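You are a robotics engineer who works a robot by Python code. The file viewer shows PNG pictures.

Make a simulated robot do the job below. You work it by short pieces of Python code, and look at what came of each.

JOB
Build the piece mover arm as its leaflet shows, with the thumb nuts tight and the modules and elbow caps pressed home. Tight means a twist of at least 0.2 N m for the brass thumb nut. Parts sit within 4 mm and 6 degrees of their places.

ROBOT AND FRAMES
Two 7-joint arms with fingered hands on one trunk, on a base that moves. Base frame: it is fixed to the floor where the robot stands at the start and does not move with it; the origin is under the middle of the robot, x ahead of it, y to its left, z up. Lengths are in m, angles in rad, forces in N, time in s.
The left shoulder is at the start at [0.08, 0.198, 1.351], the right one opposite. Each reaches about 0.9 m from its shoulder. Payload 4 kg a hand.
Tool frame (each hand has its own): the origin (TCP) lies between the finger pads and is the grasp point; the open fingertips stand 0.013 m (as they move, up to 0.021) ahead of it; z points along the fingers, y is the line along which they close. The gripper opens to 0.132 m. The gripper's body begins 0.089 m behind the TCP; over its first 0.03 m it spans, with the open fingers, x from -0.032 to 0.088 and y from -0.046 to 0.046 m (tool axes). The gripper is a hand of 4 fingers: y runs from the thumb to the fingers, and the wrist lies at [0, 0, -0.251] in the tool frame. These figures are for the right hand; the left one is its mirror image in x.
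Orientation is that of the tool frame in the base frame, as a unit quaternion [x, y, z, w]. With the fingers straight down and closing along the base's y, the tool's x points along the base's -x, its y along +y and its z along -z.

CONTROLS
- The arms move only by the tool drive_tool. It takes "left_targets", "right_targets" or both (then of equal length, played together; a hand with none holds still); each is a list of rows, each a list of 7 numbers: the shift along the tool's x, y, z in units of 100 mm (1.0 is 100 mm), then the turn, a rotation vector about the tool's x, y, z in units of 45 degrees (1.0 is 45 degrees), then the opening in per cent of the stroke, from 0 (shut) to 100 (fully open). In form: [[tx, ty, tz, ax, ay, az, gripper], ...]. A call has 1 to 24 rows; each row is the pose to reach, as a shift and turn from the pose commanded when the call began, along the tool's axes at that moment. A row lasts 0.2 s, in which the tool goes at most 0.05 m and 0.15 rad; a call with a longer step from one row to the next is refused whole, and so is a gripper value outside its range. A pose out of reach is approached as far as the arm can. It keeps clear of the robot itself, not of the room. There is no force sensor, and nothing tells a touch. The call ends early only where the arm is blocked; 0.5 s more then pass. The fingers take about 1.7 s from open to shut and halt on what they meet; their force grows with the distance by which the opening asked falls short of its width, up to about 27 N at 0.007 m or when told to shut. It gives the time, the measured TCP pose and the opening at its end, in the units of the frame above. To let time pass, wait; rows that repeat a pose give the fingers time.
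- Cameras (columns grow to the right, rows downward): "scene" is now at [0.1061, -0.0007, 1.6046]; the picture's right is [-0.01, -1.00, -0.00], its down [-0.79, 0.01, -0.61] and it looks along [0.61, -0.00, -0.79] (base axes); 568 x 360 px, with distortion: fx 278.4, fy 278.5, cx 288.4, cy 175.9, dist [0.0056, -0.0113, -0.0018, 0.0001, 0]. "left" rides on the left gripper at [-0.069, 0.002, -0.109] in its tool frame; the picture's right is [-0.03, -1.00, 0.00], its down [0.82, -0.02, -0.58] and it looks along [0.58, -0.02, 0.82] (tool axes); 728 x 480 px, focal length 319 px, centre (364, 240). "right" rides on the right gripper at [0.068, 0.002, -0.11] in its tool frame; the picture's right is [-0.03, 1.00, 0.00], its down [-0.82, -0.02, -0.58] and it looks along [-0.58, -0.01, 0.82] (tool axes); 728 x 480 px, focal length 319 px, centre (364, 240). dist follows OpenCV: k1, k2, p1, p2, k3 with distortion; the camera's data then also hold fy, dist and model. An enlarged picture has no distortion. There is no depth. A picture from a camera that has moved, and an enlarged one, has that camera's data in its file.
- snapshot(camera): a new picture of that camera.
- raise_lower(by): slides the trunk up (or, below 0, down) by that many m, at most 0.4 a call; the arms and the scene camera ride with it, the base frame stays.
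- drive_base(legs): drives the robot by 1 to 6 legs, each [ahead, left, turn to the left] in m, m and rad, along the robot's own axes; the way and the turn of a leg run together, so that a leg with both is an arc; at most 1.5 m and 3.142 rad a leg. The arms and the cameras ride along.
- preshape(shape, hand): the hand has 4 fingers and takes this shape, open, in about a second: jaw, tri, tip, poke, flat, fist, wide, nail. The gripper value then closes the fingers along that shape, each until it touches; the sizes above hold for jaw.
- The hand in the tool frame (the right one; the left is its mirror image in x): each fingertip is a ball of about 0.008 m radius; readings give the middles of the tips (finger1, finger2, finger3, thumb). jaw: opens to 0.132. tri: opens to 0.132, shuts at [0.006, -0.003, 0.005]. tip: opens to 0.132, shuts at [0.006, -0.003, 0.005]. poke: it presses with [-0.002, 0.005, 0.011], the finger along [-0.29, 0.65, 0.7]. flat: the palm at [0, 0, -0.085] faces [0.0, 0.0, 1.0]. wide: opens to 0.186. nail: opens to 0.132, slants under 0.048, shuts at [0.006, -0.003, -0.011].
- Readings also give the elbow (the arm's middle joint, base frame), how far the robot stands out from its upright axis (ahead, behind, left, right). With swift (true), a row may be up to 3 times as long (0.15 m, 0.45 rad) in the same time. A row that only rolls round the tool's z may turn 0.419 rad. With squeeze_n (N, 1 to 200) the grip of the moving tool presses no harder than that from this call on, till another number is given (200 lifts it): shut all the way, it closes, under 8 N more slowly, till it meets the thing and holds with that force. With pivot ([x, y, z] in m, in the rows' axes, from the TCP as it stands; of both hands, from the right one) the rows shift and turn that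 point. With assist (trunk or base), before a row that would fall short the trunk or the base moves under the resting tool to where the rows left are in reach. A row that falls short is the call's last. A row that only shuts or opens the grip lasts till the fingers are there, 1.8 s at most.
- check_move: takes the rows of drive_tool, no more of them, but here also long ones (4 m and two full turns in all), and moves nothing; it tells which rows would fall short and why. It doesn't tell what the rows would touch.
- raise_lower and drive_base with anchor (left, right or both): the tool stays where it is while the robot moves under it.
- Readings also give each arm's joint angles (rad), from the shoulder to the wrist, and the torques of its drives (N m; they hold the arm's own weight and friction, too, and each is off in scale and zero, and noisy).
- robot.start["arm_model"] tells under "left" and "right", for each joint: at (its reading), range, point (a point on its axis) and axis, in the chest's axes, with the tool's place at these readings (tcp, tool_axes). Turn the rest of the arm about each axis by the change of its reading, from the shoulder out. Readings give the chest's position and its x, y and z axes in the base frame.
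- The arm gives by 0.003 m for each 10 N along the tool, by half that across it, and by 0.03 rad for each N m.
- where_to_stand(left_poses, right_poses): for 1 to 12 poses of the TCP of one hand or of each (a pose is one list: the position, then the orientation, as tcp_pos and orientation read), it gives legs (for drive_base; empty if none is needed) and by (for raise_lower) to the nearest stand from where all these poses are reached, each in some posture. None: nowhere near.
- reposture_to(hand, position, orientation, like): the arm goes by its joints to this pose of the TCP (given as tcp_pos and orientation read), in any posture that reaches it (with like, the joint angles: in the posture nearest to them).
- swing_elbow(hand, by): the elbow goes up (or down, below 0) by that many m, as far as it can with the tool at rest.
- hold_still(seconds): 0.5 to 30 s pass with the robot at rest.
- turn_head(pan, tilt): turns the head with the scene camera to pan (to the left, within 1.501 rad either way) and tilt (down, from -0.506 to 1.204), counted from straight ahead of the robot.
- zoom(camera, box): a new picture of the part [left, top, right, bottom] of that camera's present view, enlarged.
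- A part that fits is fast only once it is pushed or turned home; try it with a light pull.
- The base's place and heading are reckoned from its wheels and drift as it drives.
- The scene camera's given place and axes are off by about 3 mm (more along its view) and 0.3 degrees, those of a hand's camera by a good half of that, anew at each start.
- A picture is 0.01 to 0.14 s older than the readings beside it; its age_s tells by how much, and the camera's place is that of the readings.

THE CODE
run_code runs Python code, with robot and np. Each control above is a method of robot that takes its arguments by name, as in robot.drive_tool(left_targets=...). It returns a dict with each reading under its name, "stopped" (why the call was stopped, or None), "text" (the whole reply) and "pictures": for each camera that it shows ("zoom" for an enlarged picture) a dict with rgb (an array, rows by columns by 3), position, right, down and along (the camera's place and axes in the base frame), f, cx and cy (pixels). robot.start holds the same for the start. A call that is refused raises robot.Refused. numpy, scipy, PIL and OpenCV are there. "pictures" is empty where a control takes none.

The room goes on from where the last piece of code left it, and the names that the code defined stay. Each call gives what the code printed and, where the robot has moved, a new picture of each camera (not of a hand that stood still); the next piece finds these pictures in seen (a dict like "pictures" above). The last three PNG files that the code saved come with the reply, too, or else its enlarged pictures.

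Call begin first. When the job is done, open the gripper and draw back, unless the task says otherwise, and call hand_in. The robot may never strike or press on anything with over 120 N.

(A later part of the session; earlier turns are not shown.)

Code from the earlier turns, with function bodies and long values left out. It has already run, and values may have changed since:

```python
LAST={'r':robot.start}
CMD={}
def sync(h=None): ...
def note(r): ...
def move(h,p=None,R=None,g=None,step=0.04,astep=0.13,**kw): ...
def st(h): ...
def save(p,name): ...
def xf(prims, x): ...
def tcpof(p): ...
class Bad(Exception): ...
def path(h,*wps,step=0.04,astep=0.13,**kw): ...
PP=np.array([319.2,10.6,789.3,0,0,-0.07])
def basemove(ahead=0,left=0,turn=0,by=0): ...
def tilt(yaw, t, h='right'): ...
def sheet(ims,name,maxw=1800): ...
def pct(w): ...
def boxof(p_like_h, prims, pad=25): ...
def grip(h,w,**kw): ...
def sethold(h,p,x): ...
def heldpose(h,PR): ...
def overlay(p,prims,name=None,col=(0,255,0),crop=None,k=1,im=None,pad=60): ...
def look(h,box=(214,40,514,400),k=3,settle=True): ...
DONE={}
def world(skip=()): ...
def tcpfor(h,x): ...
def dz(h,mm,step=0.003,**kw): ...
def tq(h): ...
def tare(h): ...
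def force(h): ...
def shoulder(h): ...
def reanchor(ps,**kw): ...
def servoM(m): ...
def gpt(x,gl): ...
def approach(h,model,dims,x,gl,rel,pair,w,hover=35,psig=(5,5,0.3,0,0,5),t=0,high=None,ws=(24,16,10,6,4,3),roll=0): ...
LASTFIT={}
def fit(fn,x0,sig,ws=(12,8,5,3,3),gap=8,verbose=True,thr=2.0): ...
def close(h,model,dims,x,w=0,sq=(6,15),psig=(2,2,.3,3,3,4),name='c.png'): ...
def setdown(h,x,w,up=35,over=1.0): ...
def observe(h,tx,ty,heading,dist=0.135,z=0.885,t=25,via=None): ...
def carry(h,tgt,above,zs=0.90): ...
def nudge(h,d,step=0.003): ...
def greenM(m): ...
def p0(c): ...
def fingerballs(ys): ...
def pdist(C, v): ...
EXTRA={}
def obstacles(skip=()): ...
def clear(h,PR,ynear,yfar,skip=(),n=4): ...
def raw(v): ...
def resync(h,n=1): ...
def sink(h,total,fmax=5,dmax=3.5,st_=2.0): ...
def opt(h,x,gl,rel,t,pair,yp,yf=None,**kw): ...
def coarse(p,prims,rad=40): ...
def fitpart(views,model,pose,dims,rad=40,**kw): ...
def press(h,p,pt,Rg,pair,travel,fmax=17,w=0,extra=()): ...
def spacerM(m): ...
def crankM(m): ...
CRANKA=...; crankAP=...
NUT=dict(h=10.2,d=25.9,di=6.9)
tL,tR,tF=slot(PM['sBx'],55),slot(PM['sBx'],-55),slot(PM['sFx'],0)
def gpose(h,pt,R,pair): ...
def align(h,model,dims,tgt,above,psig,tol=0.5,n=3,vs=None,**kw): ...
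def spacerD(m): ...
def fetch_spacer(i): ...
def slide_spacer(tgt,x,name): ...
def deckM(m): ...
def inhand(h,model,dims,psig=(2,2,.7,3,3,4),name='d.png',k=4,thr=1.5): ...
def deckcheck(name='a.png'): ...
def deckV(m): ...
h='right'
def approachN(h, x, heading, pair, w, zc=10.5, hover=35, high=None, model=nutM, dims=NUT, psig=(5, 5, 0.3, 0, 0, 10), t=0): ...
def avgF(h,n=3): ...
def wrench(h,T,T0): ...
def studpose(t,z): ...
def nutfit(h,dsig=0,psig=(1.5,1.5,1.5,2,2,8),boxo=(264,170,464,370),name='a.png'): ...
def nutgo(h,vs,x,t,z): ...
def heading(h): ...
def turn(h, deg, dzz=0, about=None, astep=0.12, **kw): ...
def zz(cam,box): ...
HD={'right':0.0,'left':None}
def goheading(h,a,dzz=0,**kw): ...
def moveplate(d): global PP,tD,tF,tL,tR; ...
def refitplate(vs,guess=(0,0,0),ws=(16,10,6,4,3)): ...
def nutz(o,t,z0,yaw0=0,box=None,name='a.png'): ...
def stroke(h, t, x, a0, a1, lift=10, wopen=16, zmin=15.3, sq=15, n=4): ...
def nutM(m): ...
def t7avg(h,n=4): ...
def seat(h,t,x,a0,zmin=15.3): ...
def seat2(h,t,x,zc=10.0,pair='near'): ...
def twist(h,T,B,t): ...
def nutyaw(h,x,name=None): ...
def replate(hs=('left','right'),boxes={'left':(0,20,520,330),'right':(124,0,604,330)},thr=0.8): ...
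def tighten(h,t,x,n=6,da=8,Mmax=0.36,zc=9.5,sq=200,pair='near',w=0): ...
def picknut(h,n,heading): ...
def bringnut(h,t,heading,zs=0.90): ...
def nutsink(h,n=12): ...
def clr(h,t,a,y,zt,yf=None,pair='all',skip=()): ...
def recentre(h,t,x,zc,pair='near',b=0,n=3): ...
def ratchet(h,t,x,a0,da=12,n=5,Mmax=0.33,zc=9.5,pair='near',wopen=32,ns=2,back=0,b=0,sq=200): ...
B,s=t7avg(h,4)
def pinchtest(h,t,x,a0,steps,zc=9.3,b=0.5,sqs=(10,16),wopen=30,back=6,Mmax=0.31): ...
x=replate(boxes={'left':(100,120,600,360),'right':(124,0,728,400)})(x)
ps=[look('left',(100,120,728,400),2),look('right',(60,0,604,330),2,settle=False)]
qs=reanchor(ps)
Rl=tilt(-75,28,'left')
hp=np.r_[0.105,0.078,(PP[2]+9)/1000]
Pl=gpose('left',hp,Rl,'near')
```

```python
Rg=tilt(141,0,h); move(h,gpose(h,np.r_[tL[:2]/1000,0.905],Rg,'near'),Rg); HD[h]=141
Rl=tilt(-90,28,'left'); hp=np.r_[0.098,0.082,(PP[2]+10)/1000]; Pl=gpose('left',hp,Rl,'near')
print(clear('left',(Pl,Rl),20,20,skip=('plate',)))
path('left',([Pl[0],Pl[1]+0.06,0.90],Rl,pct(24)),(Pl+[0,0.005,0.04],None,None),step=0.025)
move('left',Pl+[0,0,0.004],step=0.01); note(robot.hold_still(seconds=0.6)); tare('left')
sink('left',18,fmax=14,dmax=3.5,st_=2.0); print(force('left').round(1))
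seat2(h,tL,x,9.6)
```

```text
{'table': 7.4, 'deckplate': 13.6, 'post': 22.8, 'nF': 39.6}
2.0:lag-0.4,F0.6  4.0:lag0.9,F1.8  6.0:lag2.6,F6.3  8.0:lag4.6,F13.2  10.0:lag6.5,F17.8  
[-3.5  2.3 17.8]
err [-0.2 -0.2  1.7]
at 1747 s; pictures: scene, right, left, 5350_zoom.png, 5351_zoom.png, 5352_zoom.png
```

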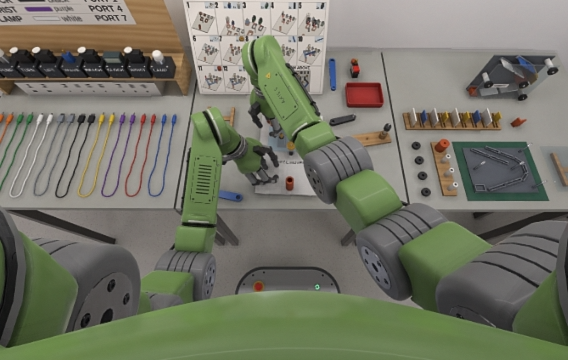

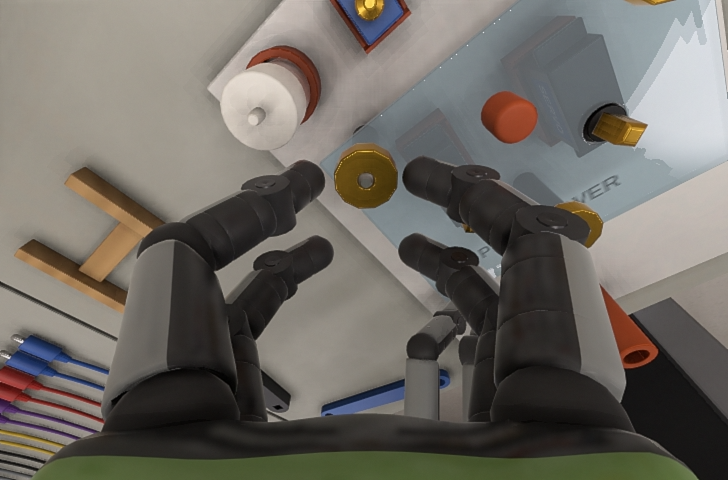

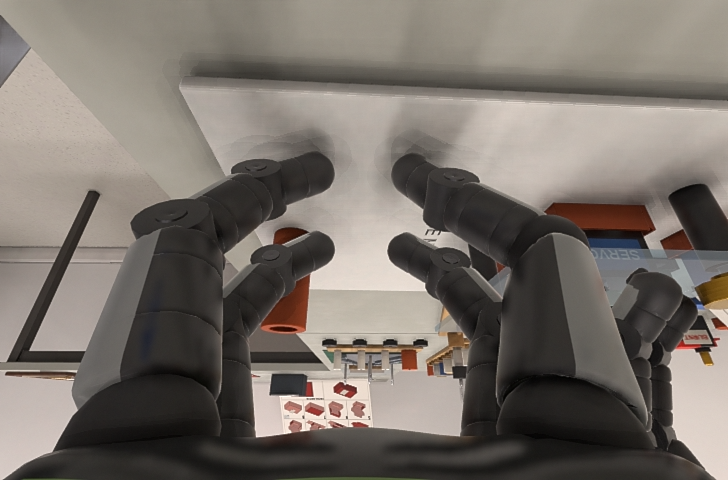

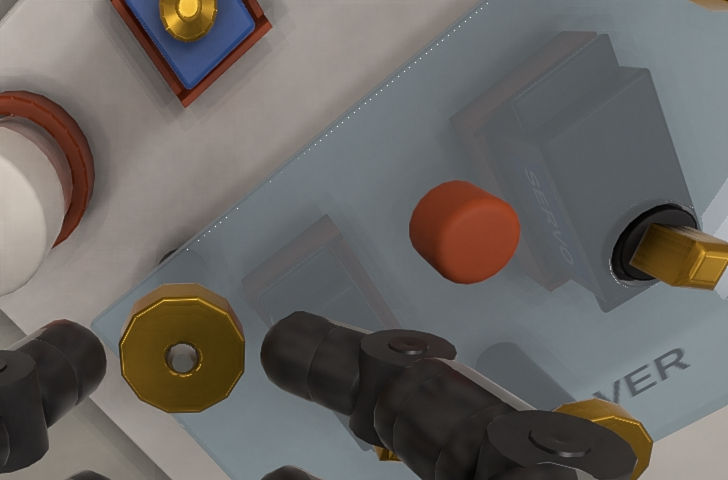

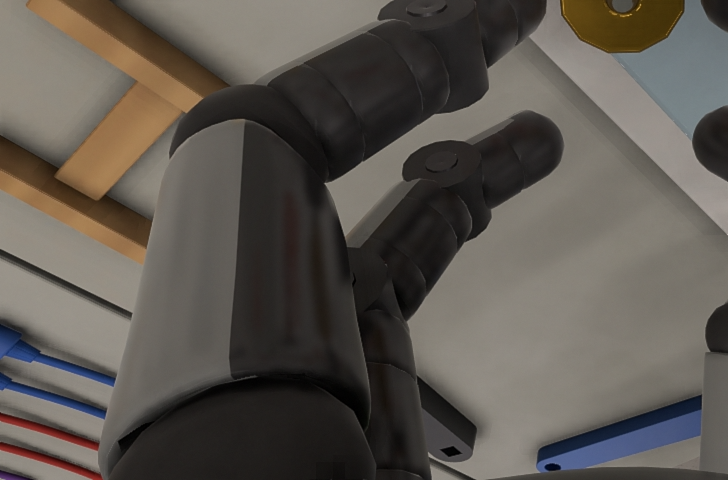

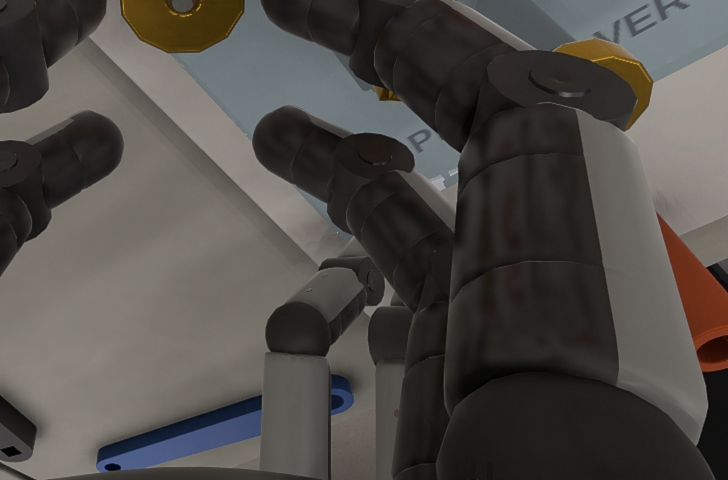

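```python
def pinchtest(h,t,x,a0,steps,zc=9.3,b=0.5,sqs=(10,16),wopen=30,back=6,Mmax=0.31,F0=2.8,F1=3.8):
    goheading(h,a0+2,about=t[:2]/1000,astep=0.1); goheading(h,a0,about=t[:2]/1000)
    e=recentre(h,t,x,zc,'near',b); B,s=t7avg(h,4); y0=nutyaw(h,x); print('e',e.round(1),'yaw0 %.1f'%y0[0]); ims=[y0[4]]
    grip(h,18,squeeze_n=6); ok=True; turned=0
    for sq in sqs:
        grip(h,0,squeeze_n=sq); F,M=twist(h,t7avg(h,2)[0],B,t); print(' sq',sq,'M %.2f'%M,F.round(1),(np.array(LAST['r'][h+'_fingertips'])*1000)[[0,3]].round(1).tolist())
        if np.hypot(*F[:2])>F0: ok=False; break
    for da in (steps if ok else ()):
        goheading(h,HD[h]-da,about=t[:2]/1000,astep=0.05); turned+=da; T,s=t7avg(h,3); F,M=twist(h,T,B,t); y=nutyaw(h,x); dn=(y0[0]-y[0]+6)%30-6; ims.append(y[4])
        print('   t7net %.3f M %.3f'%(T[6]-B[6],M),F.round(1),'nut turned %.1f (yaw %.1f inl %.2f) wrist lag %.2f'%(dn,y[0],y[1],y[2]-y0[2]))
        if np.hypot(*F[:2])>F1 or M>Mmax: break
    if turned>10: goheading(h,HD[h]+back,about=t[:2]/1000,astep=0.1)
    grip(h,wopen,squeeze_n=200); sheet(ims,'a.png')
pinchtest(h,tL,x,143,(6,5,4,4,3),b=0.8,sqs=(12,200),F0=5,F1=7,back=8)
```

```text
e [-0.3 -0.4 -0.1] yaw0 6.6
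 sq 12 M 0.07 [-0.1 -0.1  0.5] [[18.0, 14.4, 4.9], [18.4, -14.9, 5.2]]
 sq 200 M 0.11 [1.9 1.4 0.4] [[18.1, 13.6, 5.0], [17.9, -13.7, 4.8]]
   t7net 0.093 M 0.077 [0.8 0.3 1.9] nut turned 15.7 (yaw 20.8 inl 0.93) wrist lag -0.11
   t7net 0.030 M 0.043 [-0.4 -0.5 -2.8] nut turned 20.0 (yaw 16.5 inl 0.91) wrist lag -0.28
   t7net 0.120 M 0.148 [-0.9 -1.2 -2.9] nut turned 19.9 (yaw 16.7 inl 0.94) wrist lag -0.05
   t7net 0.207 M 0.213 [ 0.9 -1.9 -3. ] nut turned 19.1 (yaw 17.5 inl 0.90) wrist lag -0.34
   t7net 0.267 M 0.316 [-2.  -1.7 -2.8] nut turned 23.0 (yaw 13.6 inl 0.89) wrist lag -0.32
at 1777 s; pictures: scene, right, a.png
```

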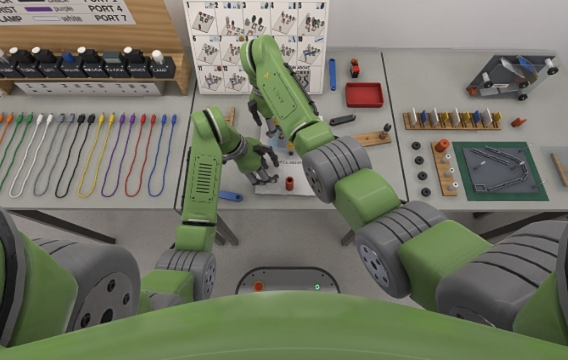

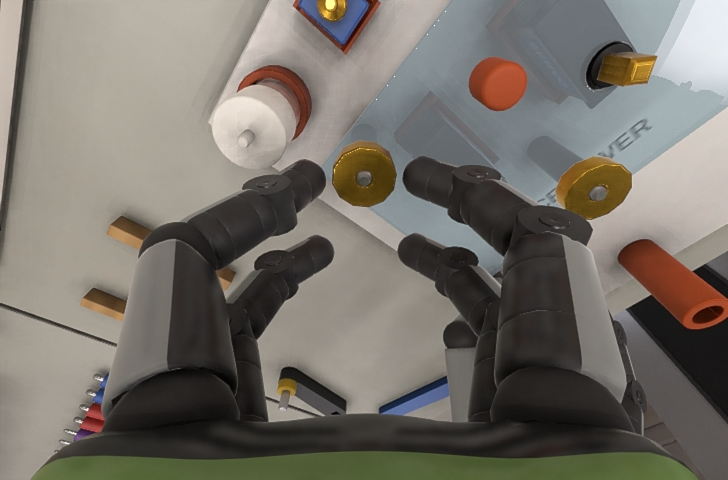

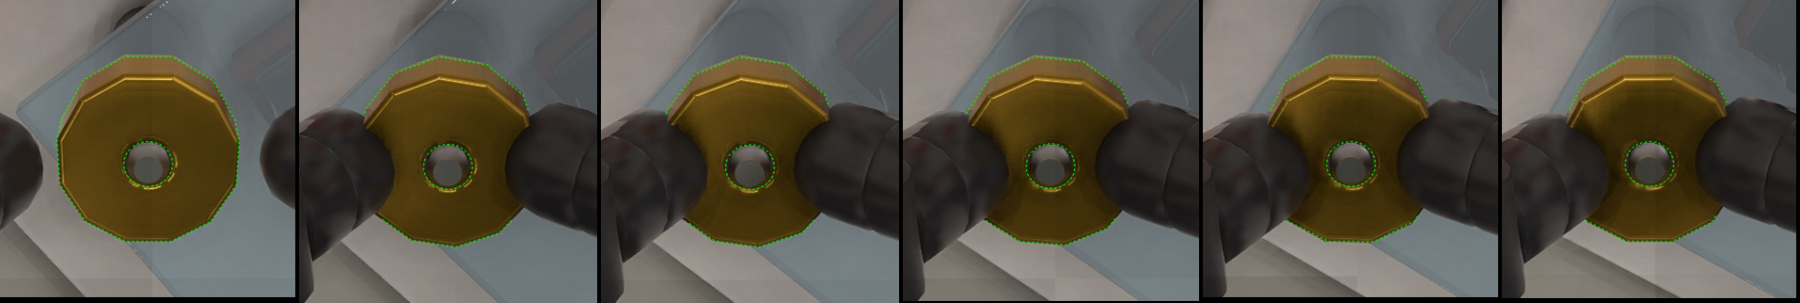

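```python
def pinchtest(h,t,x,a0,steps,zc=9.3,b=0.5,sqs=(10,16),wopen=30,back=6,Mmax=0.31,F0=2.8,F1=3.8):
    goheading(h,a0+2,about=t[:2]/1000,astep=0.1); goheading(h,a0,about=t[:2]/1000)
    e=recentre(h,t,x,zc,'near',b); B,s=t7avg(h,4); y0=nutyaw(h,x); print('e',e.round(1),'yaw0 %.1f phase %.1f'%(y0[0],(y0[0]-a0)%30)); ims=[y0[4]]
    ok=True; turned=0
    for w,sq in [(18,6)]+[(0,q) for q in sqs]:
        grip(h,w,squeeze_n=sq); F,M=twist(h,t7avg(h,2)[0],B,t); y=nutyaw(h,x); print(' sq',sq,'M %.2f'%M,F.round(1),'yaw %.1f'%y[0],(np.array(LAST['r'][h+'_fingertips'])*1000)[[0,3]].round(1).tolist())
        if np.hypot(*F[:2])>F0: ok=False; break
    for da in (steps if ok else ()):
        goheading(h,HD[h]-da,about=t[:2]/1000,astep=0.05); turned+=da; T,s=t7avg(h,3); F,M=twist(h,T,B,t); y=nutyaw(h,x); dn=(y0[0]-y[0]+6)%30-6; ims.append(y[4])
        print('   t7net %.3f M %.3f'%(T[6]-B[6],M),F.round(1),'nut turned %.1f (yaw %.1f inl %.2f) wrist lag %.2f'%(dn,y[0],y[1],y[2]-y0[2]))
        if np.hypot(*F[:2])>F1 or M>Mmax: break
    if turned>10 and back: goheading(h,HD[h]+back,about=t[:2]/1000,astep=0.1)
    grip(h,wopen,squeeze_n=200); y=nutyaw(h,x); print('released yaw %.1f inl %.2f'%y[:2]); ims.append(y[4]); sheet(ims,'a.png')
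pinchtest(h,tL,x,145,(5,4,4,4,3,3),b=0.8,sqs=(12,200),F0=5,F1=7,back=5,Mmax=0.33)
```

```text
e [ 0.2 -0.4 -0.1] yaw0 15.3 phase 20.3
 sq 6 M -0.06 [1.2 1.3 0. ] yaw 16.8 [[18.5, 19.2, 4.9], [18.6, -18.0, 4.8]]
 sq 12 M -0.10 [ 0.8  1.2 -0.6] yaw 16.8 [[18.1, 17.3, 5.2], [17.6, -18.0, 5.5]]
 sq 200 M -0.07 [ 1.6  1.9 -1.2] yaw 17.0 [[17.5, 17.4, 3.2], [18.3, -16.9, 4.7]]
   t7net 0.072 M 0.027 [ 3.3  0.5 -2.2] nut turned -1.9 (yaw 17.1 inl 0.93) wrist lag 0.23
   t7net 0.139 M 0.079 [ 3.   1.6 -1.5] nut turned -1.1 (yaw 16.4 inl 0.93) wrist lag 0.42
   t7net 0.256 M 0.221 [ 1.5  1.2 -1.2] nut turned -0.8 (yaw 16.0 inl 0.90) wrist lag 0.40
   t7net 0.369 M 0.334 [ 1.5  1.2 -1.4] nut turned -1.1 (yaw 16.4 inl 0.91) wrist lag 0.48
released yaw 16.1 inl 0.91
at 1806 s; pictures: scene, right, a.png
```

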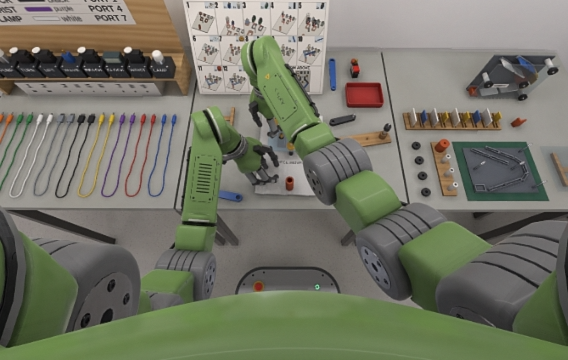

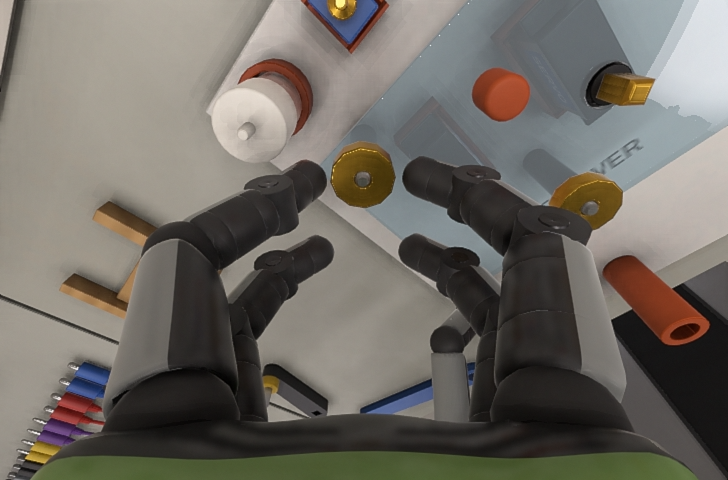

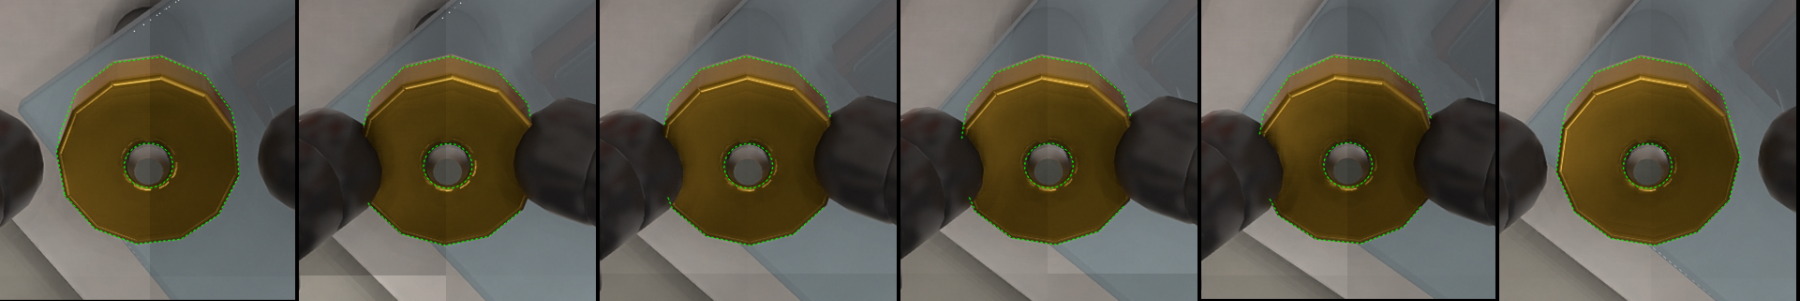

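```python
xL=x.copy(); xL[5]=16; xL[2]=PP[2]+43.95; DONE['nL']=(nutM,NUT,xL)
dz(h,45,step=0.008)
xR=DONE.pop('nR')[2]
Rg=tilt(28,0,h); path(h,(gpose(h,np.r_[0.252,0.01,0.89],tilt(85,0,h),'near'),tilt(85,0,h),None),(gpose(h,np.r_[tR[:2]/1000,0.885],Rg,'near'),Rg,None),step=0.02); HD[h]=28
seat2(h,tR,xR,9.6)
pinchtest(h,tR,xR,28,(5,4,4,4,3,3),b=0.5,sqs=(12,200),F0=5,F1=7,back=5,Mmax=0.30)
```

```text
err [ 0.8 -0.6  1.8]
e [-0.3  0.3 -0.5] yaw0 15.4 phase 17.4
 sq 6 M -0.01 [ 1.1 -1.7 -0. ] yaw 17.3 [[18.7, 19.1, 5.4], [18.0, -17.5, 6.1]]
 sq 12 M -0.04 [ 1.3 -1.9 -0.1] yaw 14.7 [[18.2, 18.3, 5.5], [19.1, -17.4, 6.4]]
 sq 200 M -0.07 [ 0.9 -3.2 -1. ] yaw 17.7 [[17.9, 18.0, 3.7], [17.7, -15.7, 4.8]]
   t7net 0.136 M 0.079 [ 0.2 -3.2 -0.3] nut turned -2.1 (yaw 17.5 inl 0.90) wrist lag 0.30
   t7net 0.243 M 0.193 [-0.9 -3.1 -0.1] nut turned -2.0 (yaw 17.3 inl 0.91) wrist lag 0.32
   t7net 0.273 M 0.222 [-1.1 -3.  -0.2] nut turned -1.2 (yaw 16.5 inl 0.93) wrist lag 0.70
   t7net 0.319 M 0.276 [-1.1 -2.5 -0.9] nut turned 2.4 (yaw 13.0 inl 0.88) wrist lag 0.86
   t7net 0.366 M 0.317 [ 1.2 -2.4 -1.5] nut turned 4.4 (yaw 11.0 inl 0.90) wrist lag 0.79
released yaw 11.9 inl 0.92
at 1847 s; pictures: scene, right, a.png
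```

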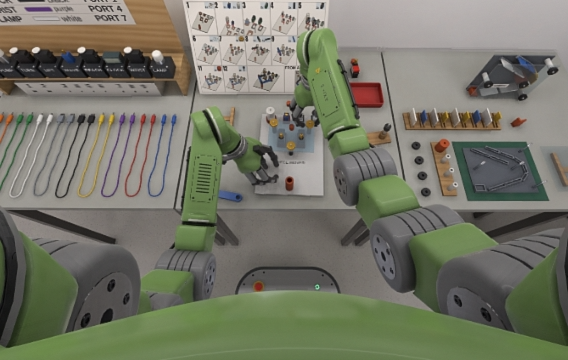

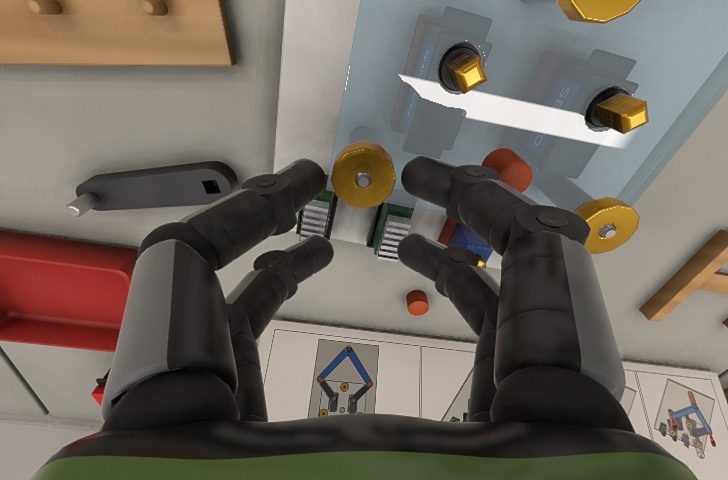

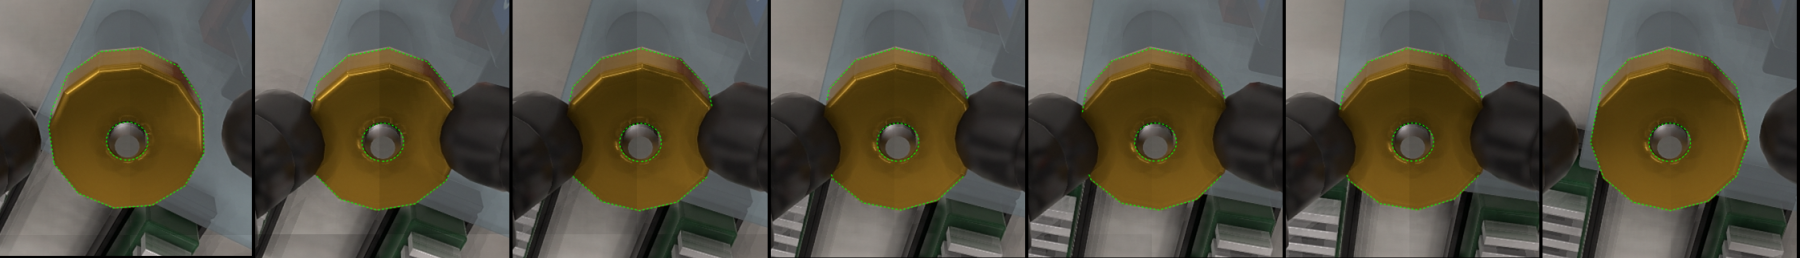

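```python
xR[5]=12; DONE['nR']=(nutM,NUT,xR)
dz(h,45,step=0.008)
dz('left',14,step=0.004,tol=0.02); move('left',CMD['left'][0]+[0,0.02,0.05],step=0.012)
observe('left',tF[0]/1000,tF[1]/1000,-90,dist=0.2,z=0.90,t=25)
xF=DONE.pop('nF')[2]
path(h,(gpose(h,np.r_[0.215,-0.02,0.895],tilt(105,0,h),'near'),tilt(105,0,h),None),(gpose(h,np.r_[tF[:2]/1000,0.885],tilt(185,0,h),'near'),tilt(185,0,h),None),step=0.02); HD[h]=185
xF=replate(boxes={'left':(100,60,600,330),'right':(124,0,604,400)})(xF)
seat2(h,tF,xF,9.8)
pinchtest(h,tF,xF,188,(5,4,4,4,3),b=0.5,zc=9.6,sqs=(12,200),F0=3,F1=4.2,back=5,Mmax=0.30)
```

```text
fit: n 1958 inl 0.83 med 0.44 | pose [318.3    4.8    0.     0.     0.     0.06] sd [0.52 0.5  0.   0.   0.   0.1 ] 
plate moved [0.16 0.33 0.06] inl 0.83
err [0.2 0.2 1.6]
e [-0.5  0.1 -0.1] yaw0 19.0 phase 11.0
 sq 6 M -0.08 [ 0.1 -0.1 -0.4] yaw 19.1 [[18.0, 19.2, 5.9], [19.0, -18.3, 5.1]]
 sq 12 M -0.05 [-0.1 -0.3  0.2] yaw 19.1 [[18.1, 18.7, 5.4], [18.0, -17.6, 5.1]]
 sq 200 M -0.10 [-0.6  0.4 -1.2] yaw 19.8 [[18.1, 18.7, 5.4], [19.2, -16.7, 3.3]]
   t7net 0.013 M 0.006 [-0.2  0.3 -1.3] nut turned -0.4 (yaw 19.4 inl 0.93) wrist lag -0.18
   t7net 0.086 M 0.087 [ 0.9 -0.1 -0.8] nut turned 6.4 (yaw 12.7 inl 0.56) wrist lag 0.10
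   t7net 0.149 M 0.157 [ 0.5 -0.5 -0.8] nut turned -0.5 (yaw 19.5 inl 0.59) wrist lag 0.08
   t7net 0.209 M 0.217 [ 0.  -0.4 -1.4] nut turned 5.1 (yaw 13.9 inl 0.66) wrist lag 0.28
   t7net 0.272 M 0.284 [ 0.6 -0.7 -1. ] nut turned 0.7 (yaw 18.4 inl 0.65) wrist lag 0.45
released yaw 20.8 inl 0.86
at 1893 s; pictures: scene, right, left, a.png
```

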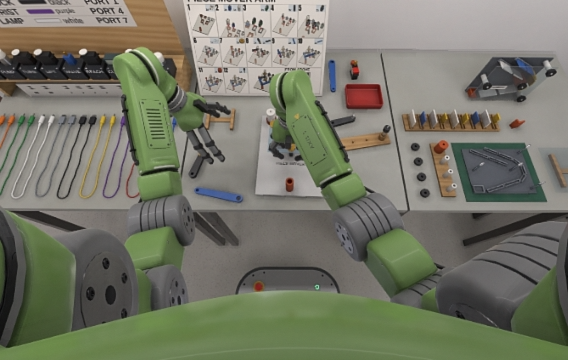

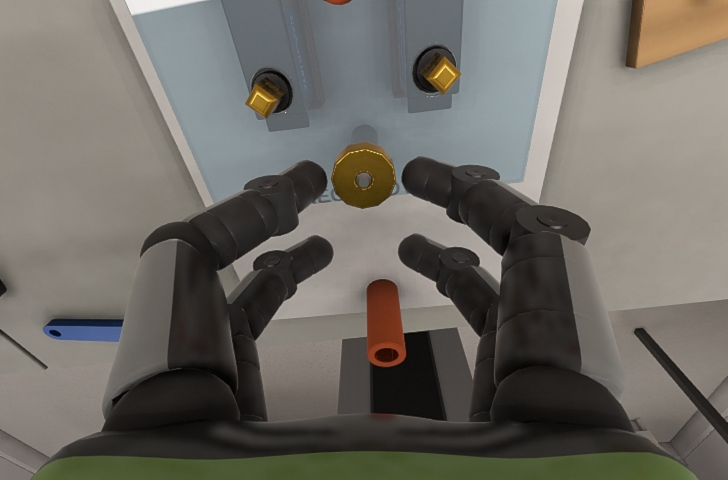

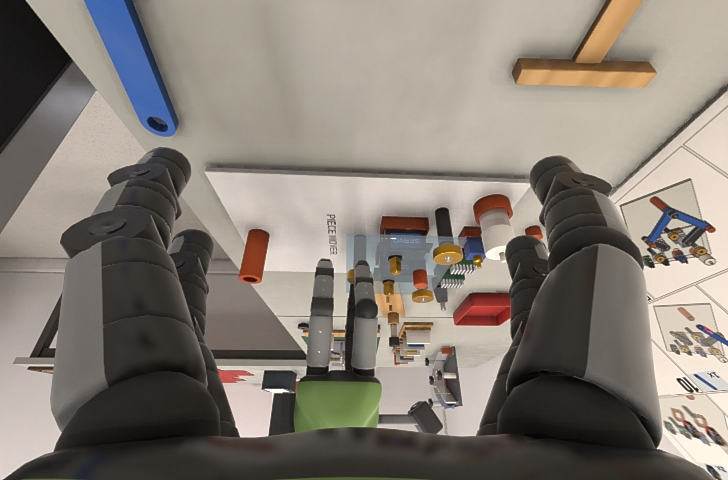

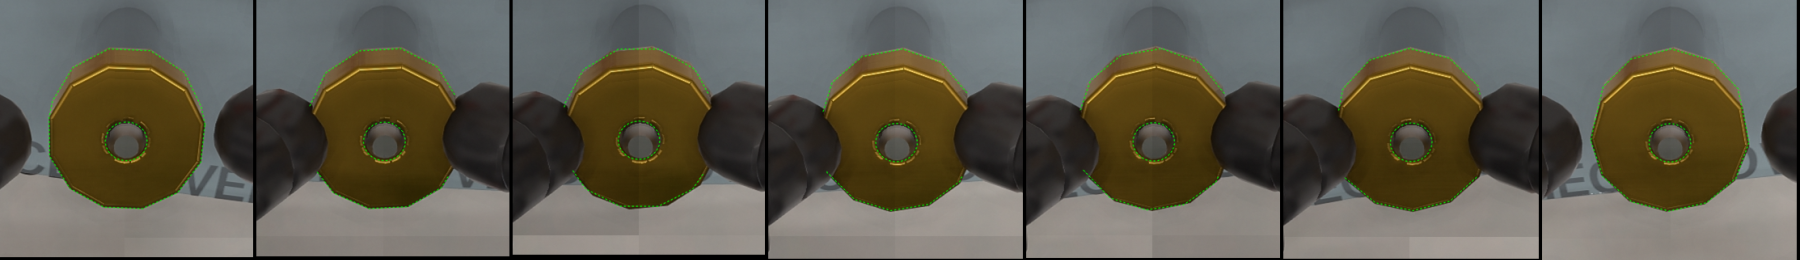

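```python
xF[5]=19; DONE['nF']=(nutM,NUT,xF)
dz(h,50,step=0.01)
path(h,([0.22,0.0,0.93],tilt(90,0,h),100),([0.29,0.03,0.95],tilt(5,20,h),None)); HD[h]=5
p=look(h,(130,130,600,420),4)
save(p['rgb'][::-1,::-1],'a.png')
```

```text
at 1901 s; pictures: scene, right, a.png
```

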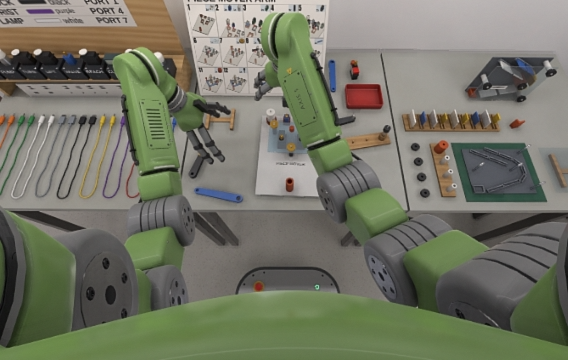

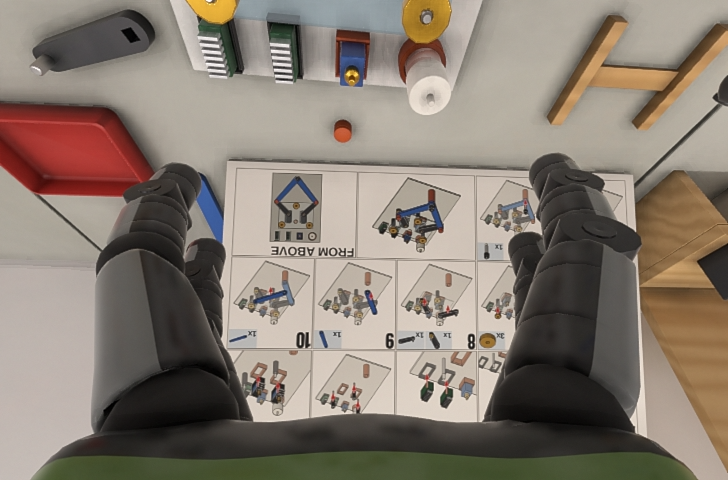

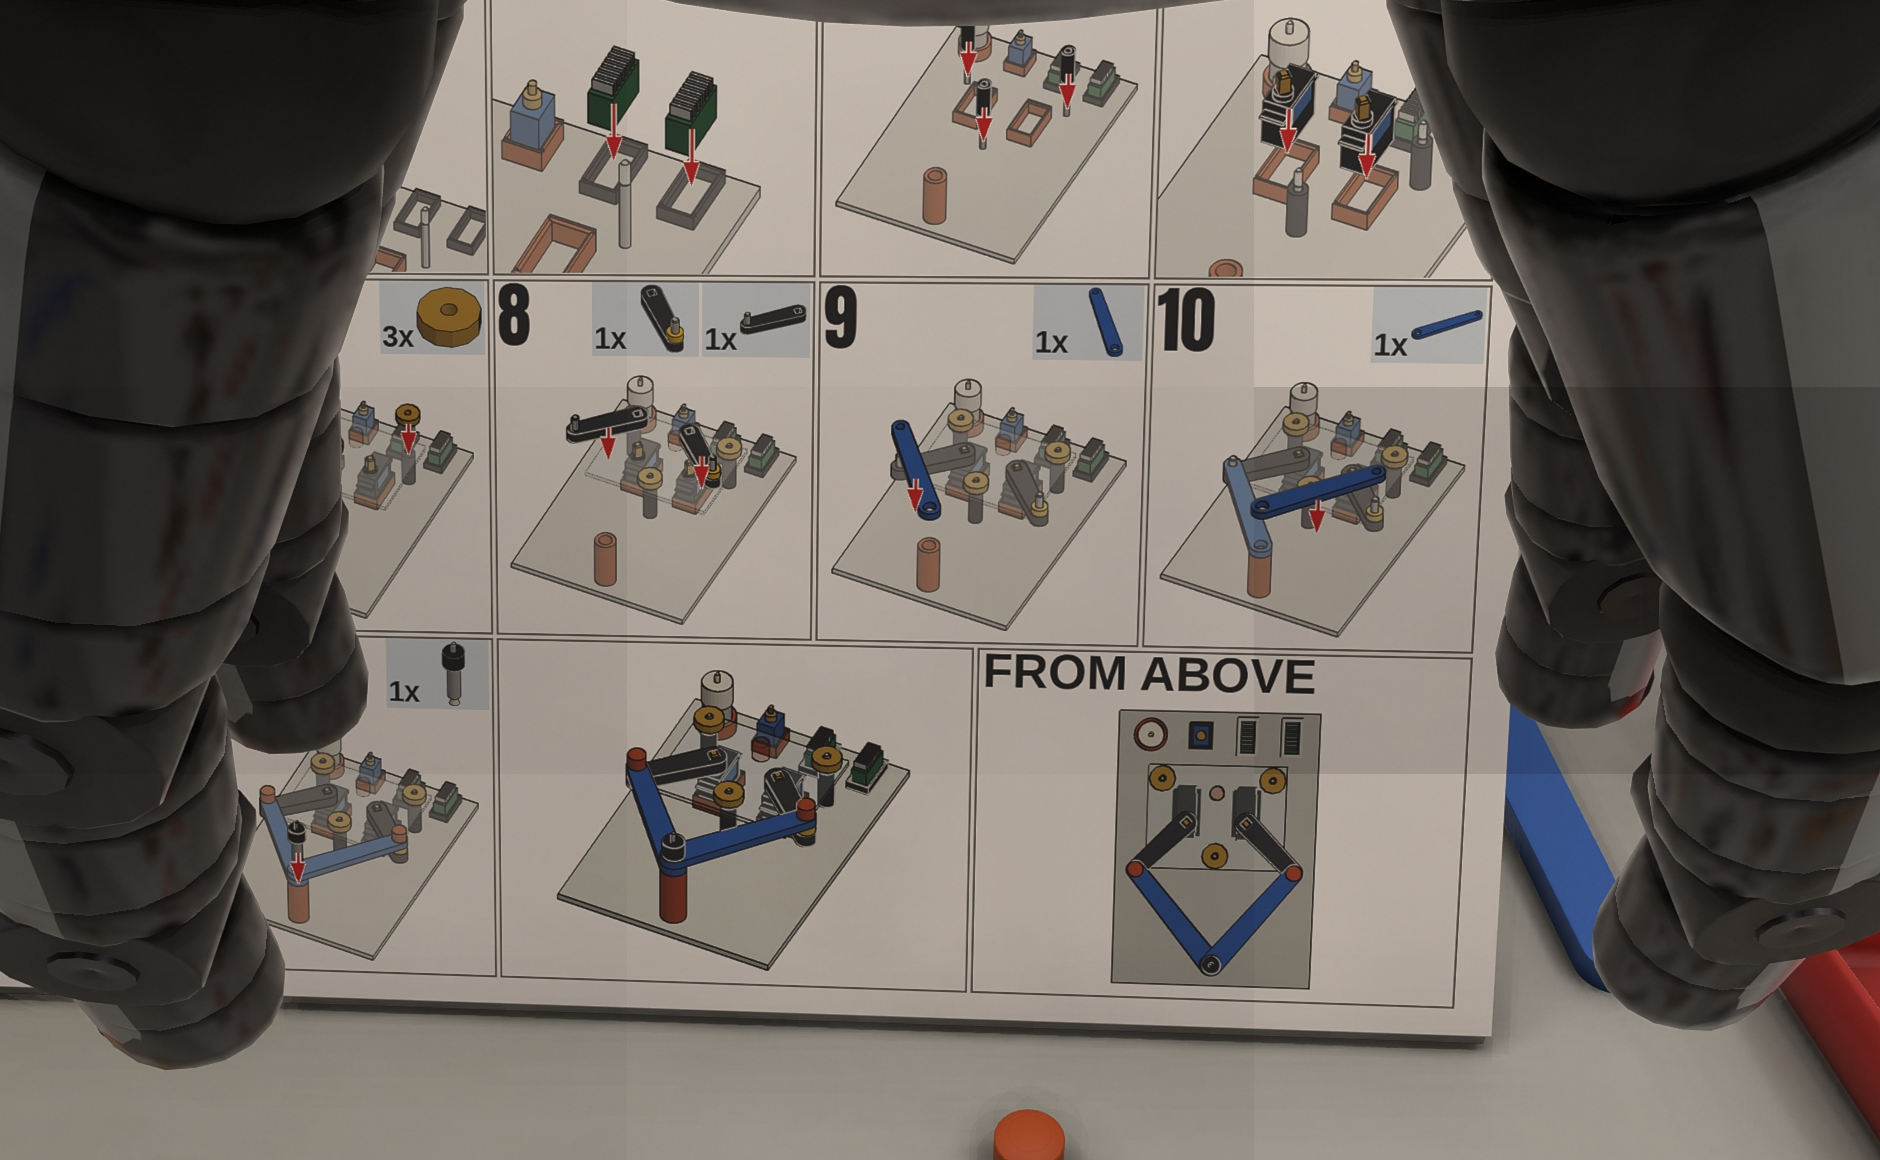

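```python
def shaftpose(k,yawrel):
    x=DONE[k][2]; c=gpt(x,[10,0,0])*1000; return np.r_[c[:2],PP[2]+42.0,0,0,x[5]-180+yawrel]
print(DONE['svLp'][1:],DONE['svRp'][2])
cL=shaftpose('svLp',135); cR=shaftpose('svRp',-135); print(cL,cR)
glc=[44,0,9.0]
print('pick',opt(h,np.array(crankAP),glc,0,0,'all',24,skip=('crankA','crankApin')))
for y in (16,22): print('place',y,opt(h,cL,glc,0,0,'all',y,skip=('svLp',)))
path(h,([0.30,-0.10,0.93],tilt(-40,0,h),pct(32)))
x=approach(h,crankM,CRANKA,np.array(crankAP,float),glc,0,'all',32,hover=40,psig=(5,5,0.3,0,0,4),high=0.90)
```

```text
({'h': 36.8, 'l': 39.8, 'w': 19.9, 'r': 0.86, 'e0': 26.88, 'e1': 29.05, 'el': 53.9, 'ew': 17.9, 'sx': 9.96, 'h2': 41.8, 'd2': 13.83, 's': 7.88, 'sa': 45.08, 'h3': 57, 'c': 1.82}, array([217.7816,  37.4615, 789.647 ,  -0.2498,   0.1907, 178.2262])) [215.4545 -22.67   789.626    0.2306   0.1492 178.63  ]
[207.7864  37.7711 831.3      0.       0.     133.2262] [ 205.4574  -22.431   831.3       0.        0.     -136.37  ]
pick {'table': -0.8, 'tray': -0.4, 'rack': 15.4}
place 16 {'deckplate': 0.4, 'nF': 10.3, 'sF': 16.7}
place 22 {'deckplate': 0.4, 'nF': 8.2, 'sF': 14.7}
coarse [-0.2  1.7  0. ] [0.62] fit: n 413 inl 0.77 med 0.51 | pose [ 293.62 -126.22  780.84    0.      0.    -73.47] sd [0.03 0.04 0.19 0.   0.   0.05] 
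coarse [-0.4 -0.9  0. ] [0.62] fit: n 491 inl 0.91 med 0.27 | pose [ 293.19 -126.98  780.65    0.      0.    -73.51] sd [0.02 0.03 0.08 0.   0.   0.03] 
rest [-0.62 -1.19 -3.39]
at 1911 s; pictures: scene, right, a.png, b.png
```

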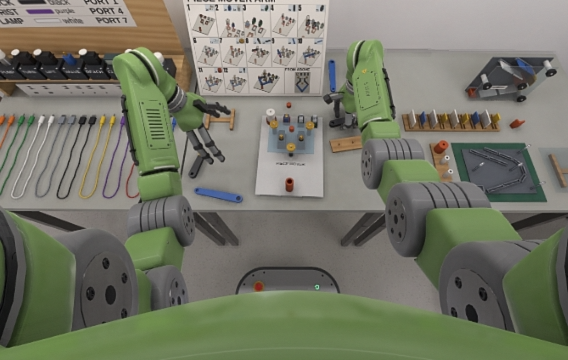

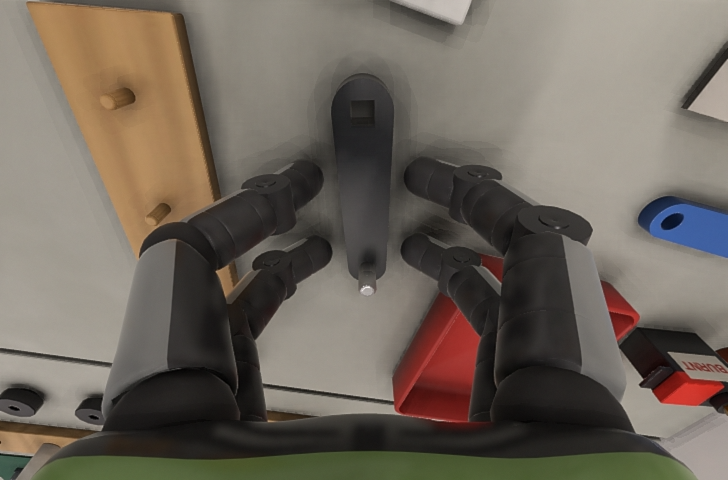

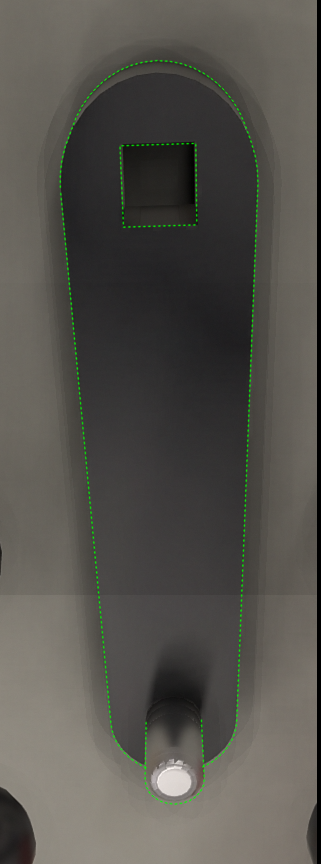

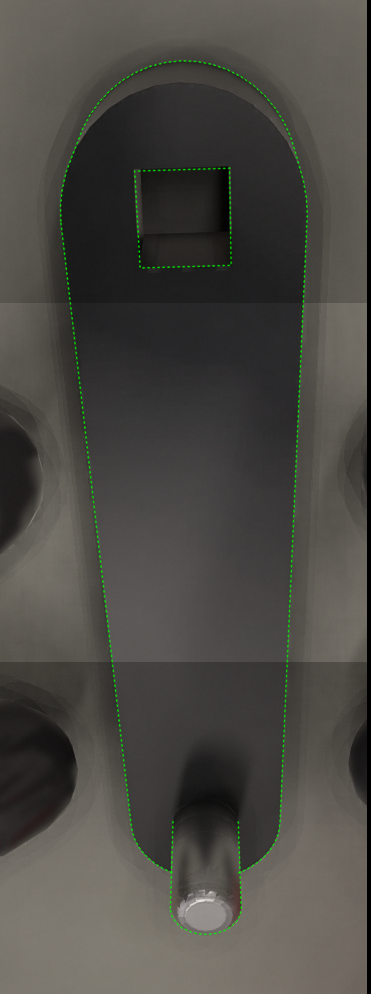

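```python
print(tq(h)); st(h)
x=close(h,crankM,CRANKA,x,w=12,sq=(5,13),psig=(2,2,.5,2,2,3))
dz(h,5,step=0.002); x=inhand(h,crankM,CRANKA,psig=(2,2,1,2,2,3),name=None)
note(robot.hold_still(seconds=3)); x=inhand(h,crankM,CRANKA,psig=(2,2,1,2,2,3))
print(EXTRA['tray'][0](None) if 0 else [v.min(0).round(3).tolist()+v.max(0).round(3).tolist() for t,v in xf(EXTRA['tray'][0](EXTRA['tray'][1]),EXTRA['tray'][2])])
```

```text
[-0.06, 17.98, 12.24, 6.4, 0.1, -0.04, 0.04]
right t 1911.3 pos [ 0.3051 -0.1695  0.7949] err mm [-0.0035  0.1555 -0.4517] rot err deg [ 0.1173  0.1487 -0.0012] w 0.0306 q [-0.017, 0.721, -0.023, 0.88, 2.524, 1.918, 2.267]
width 0.0163 [[0.0182, 0.0156, 0.0047], [-0.0184, 0.0147, 0.0051], [-0.0182, -0.0142, 0.0056], [0.0183, -0.0137, 0.0054]]
width 0.0146 [[0.0193, 0.0155, 0.0045], [-0.0177, 0.0159, 0.0054], [-0.0181, -0.0143, 0.0055], [0.0173, -0.0136, 0.005]]
coarse [1.6 1.  0. ] [0.36] fit: n 435 inl 0.45 med 0.94 | pose [ 294.62 -126.21  780.78    0.46   -0.02  -73.2 ] sd [0.05 0.05 0.19 0.2  0.3  0.06] 
in hand mm [44.4278  2.3466 14.2564] axis [-0.006  -0.0024 -1.    ]
coarse [-0.1 -0.   0. ] [0.34] fit: n 437 inl 0.46 med 0.89 | pose [ 294.44 -125.41  784.92    0.33   -0.06  -73.18] sd [0.04 0.04 0.2  0.2  0.26 0.06] 
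in hand mm [44.3755  2.3413 14.3123] axis [-0.0032 -0.0034 -1.    ]
coarse [ 0. -0.  0.] [0.35] fit: n 439 inl 0.44 med 0.85 | pose [ 294.44 -125.41  784.91    0.31   -0.1   -73.21] sd [0.04 0.04 0.2  0.19 0.26 0.06] 
in hand mm [44.3763  2.3415 14.2835] axis [-0.0027 -0.004  -1.    ]
[[0.357, -0.302, 0.781, 0.459, -0.176, 0.805]]
at 1921 s; pictures: scene, right, c.png, d.png
```

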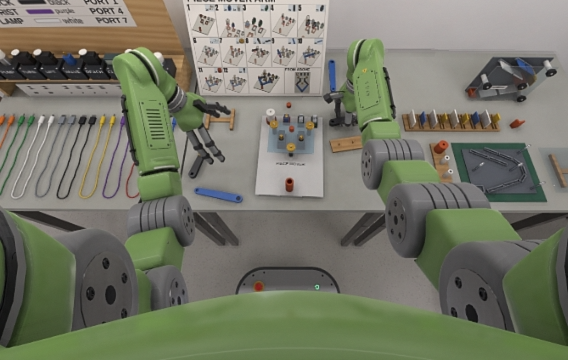

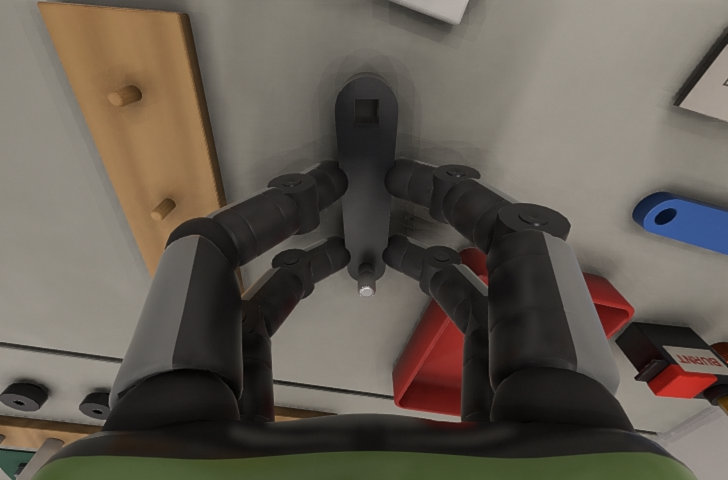

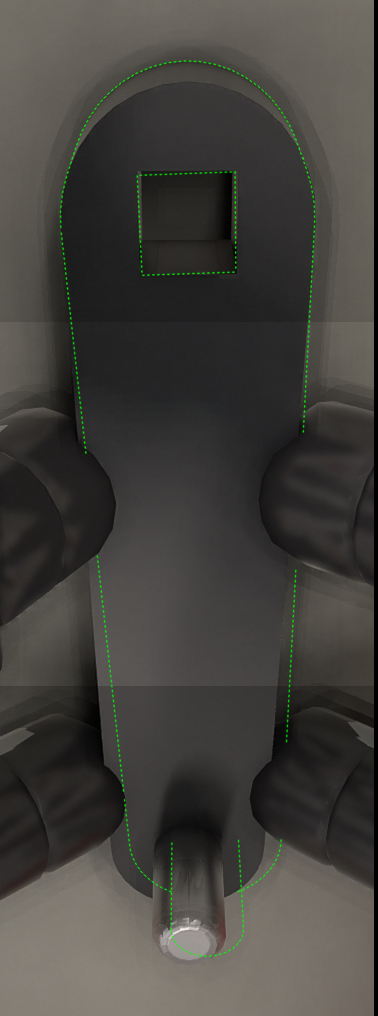

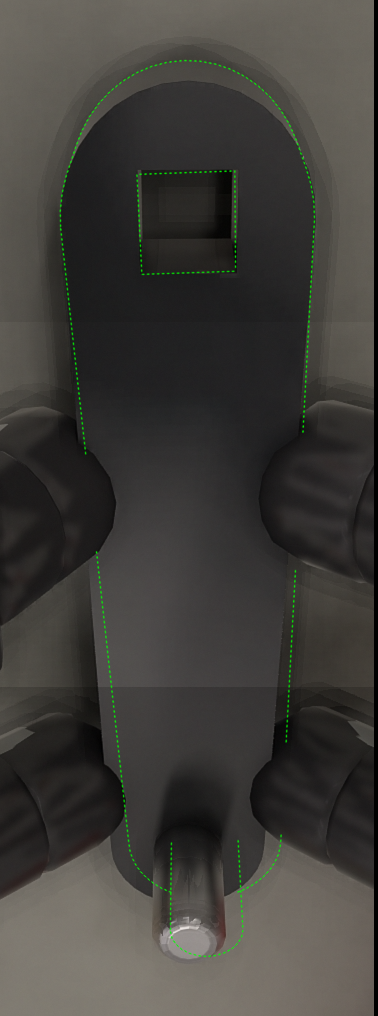

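```python
def multifit(vs,model,x0,dims,starts,psig,ws=(14,10,6,4,3),name='d.png',k=1,**kw):
    best_=None
    for s in starts:
        y,_=fitpart(vs,model,np.array(x0)+s,dims,psig=psig,dsig=0,csig=(0,0),ws=ws,name=None,verbose=False,**kw)
        if best_ is None or LASTFIT['inl']>best_[0]: best_=(LASTFIT['inl'],y)
    y,_=fitpart(vs,model,best_[1],dims,psig=psig,dsig=0,csig=(0,0),ws=(6,4,3),name=name,k=k,rad=0); return y
YAWS=[np.array([0,0,0,0,0,a]) for a in (0,-2,2,-4,4)]
def inhand2(h,model,dims,psig=(2,2,1,2,2,3),name='d.png',k=4):
    p=look(h,boxof(h,xf(model(dims),heldpose(h,CMD[h]))),k)
    x=multifit([p],model,heldpose(h,tcpof(p)),dims,YAWS,psig,name=name); sethold(h,p,x); return x
x=inhand2(h,crankM,CRANKA)
if LASTFIT['inl']<0.7: raise Bad('fit')
dz(h,40,step=0.012)
P,R=tcpfor(h,cL+[0,0,24,0,0,0]); print(P)
path(h,([0.30,-0.16,0.905],None,None),([0.25,-0.06,0.905],tilt(30,0,h),None),step=0.03)
path(h,([P[0],P[1],0.905],R,None),step=0.03); move(h,P,step=0.01); HD[h]=heading(h)
observe('left',cL[0]/1000,cL[1]/1000,-105,dist=0.235,z=0.895,t=25)
```

```text
fit: n 439 inl 0.89 med 0.24 | pose [ 294.37 -125.39  785.52   -0.24   -0.1   -74.91] sd [0.03 0.04 0.14 0.13 0.18 0.03] 
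in hand mm [44.42    2.2802 13.7109] axis [ 0.0066 -0.0013 -1.    ]
[0.1781 0.071  0.8687]
at 1933 s; pictures: scene, right, left, d.png
```

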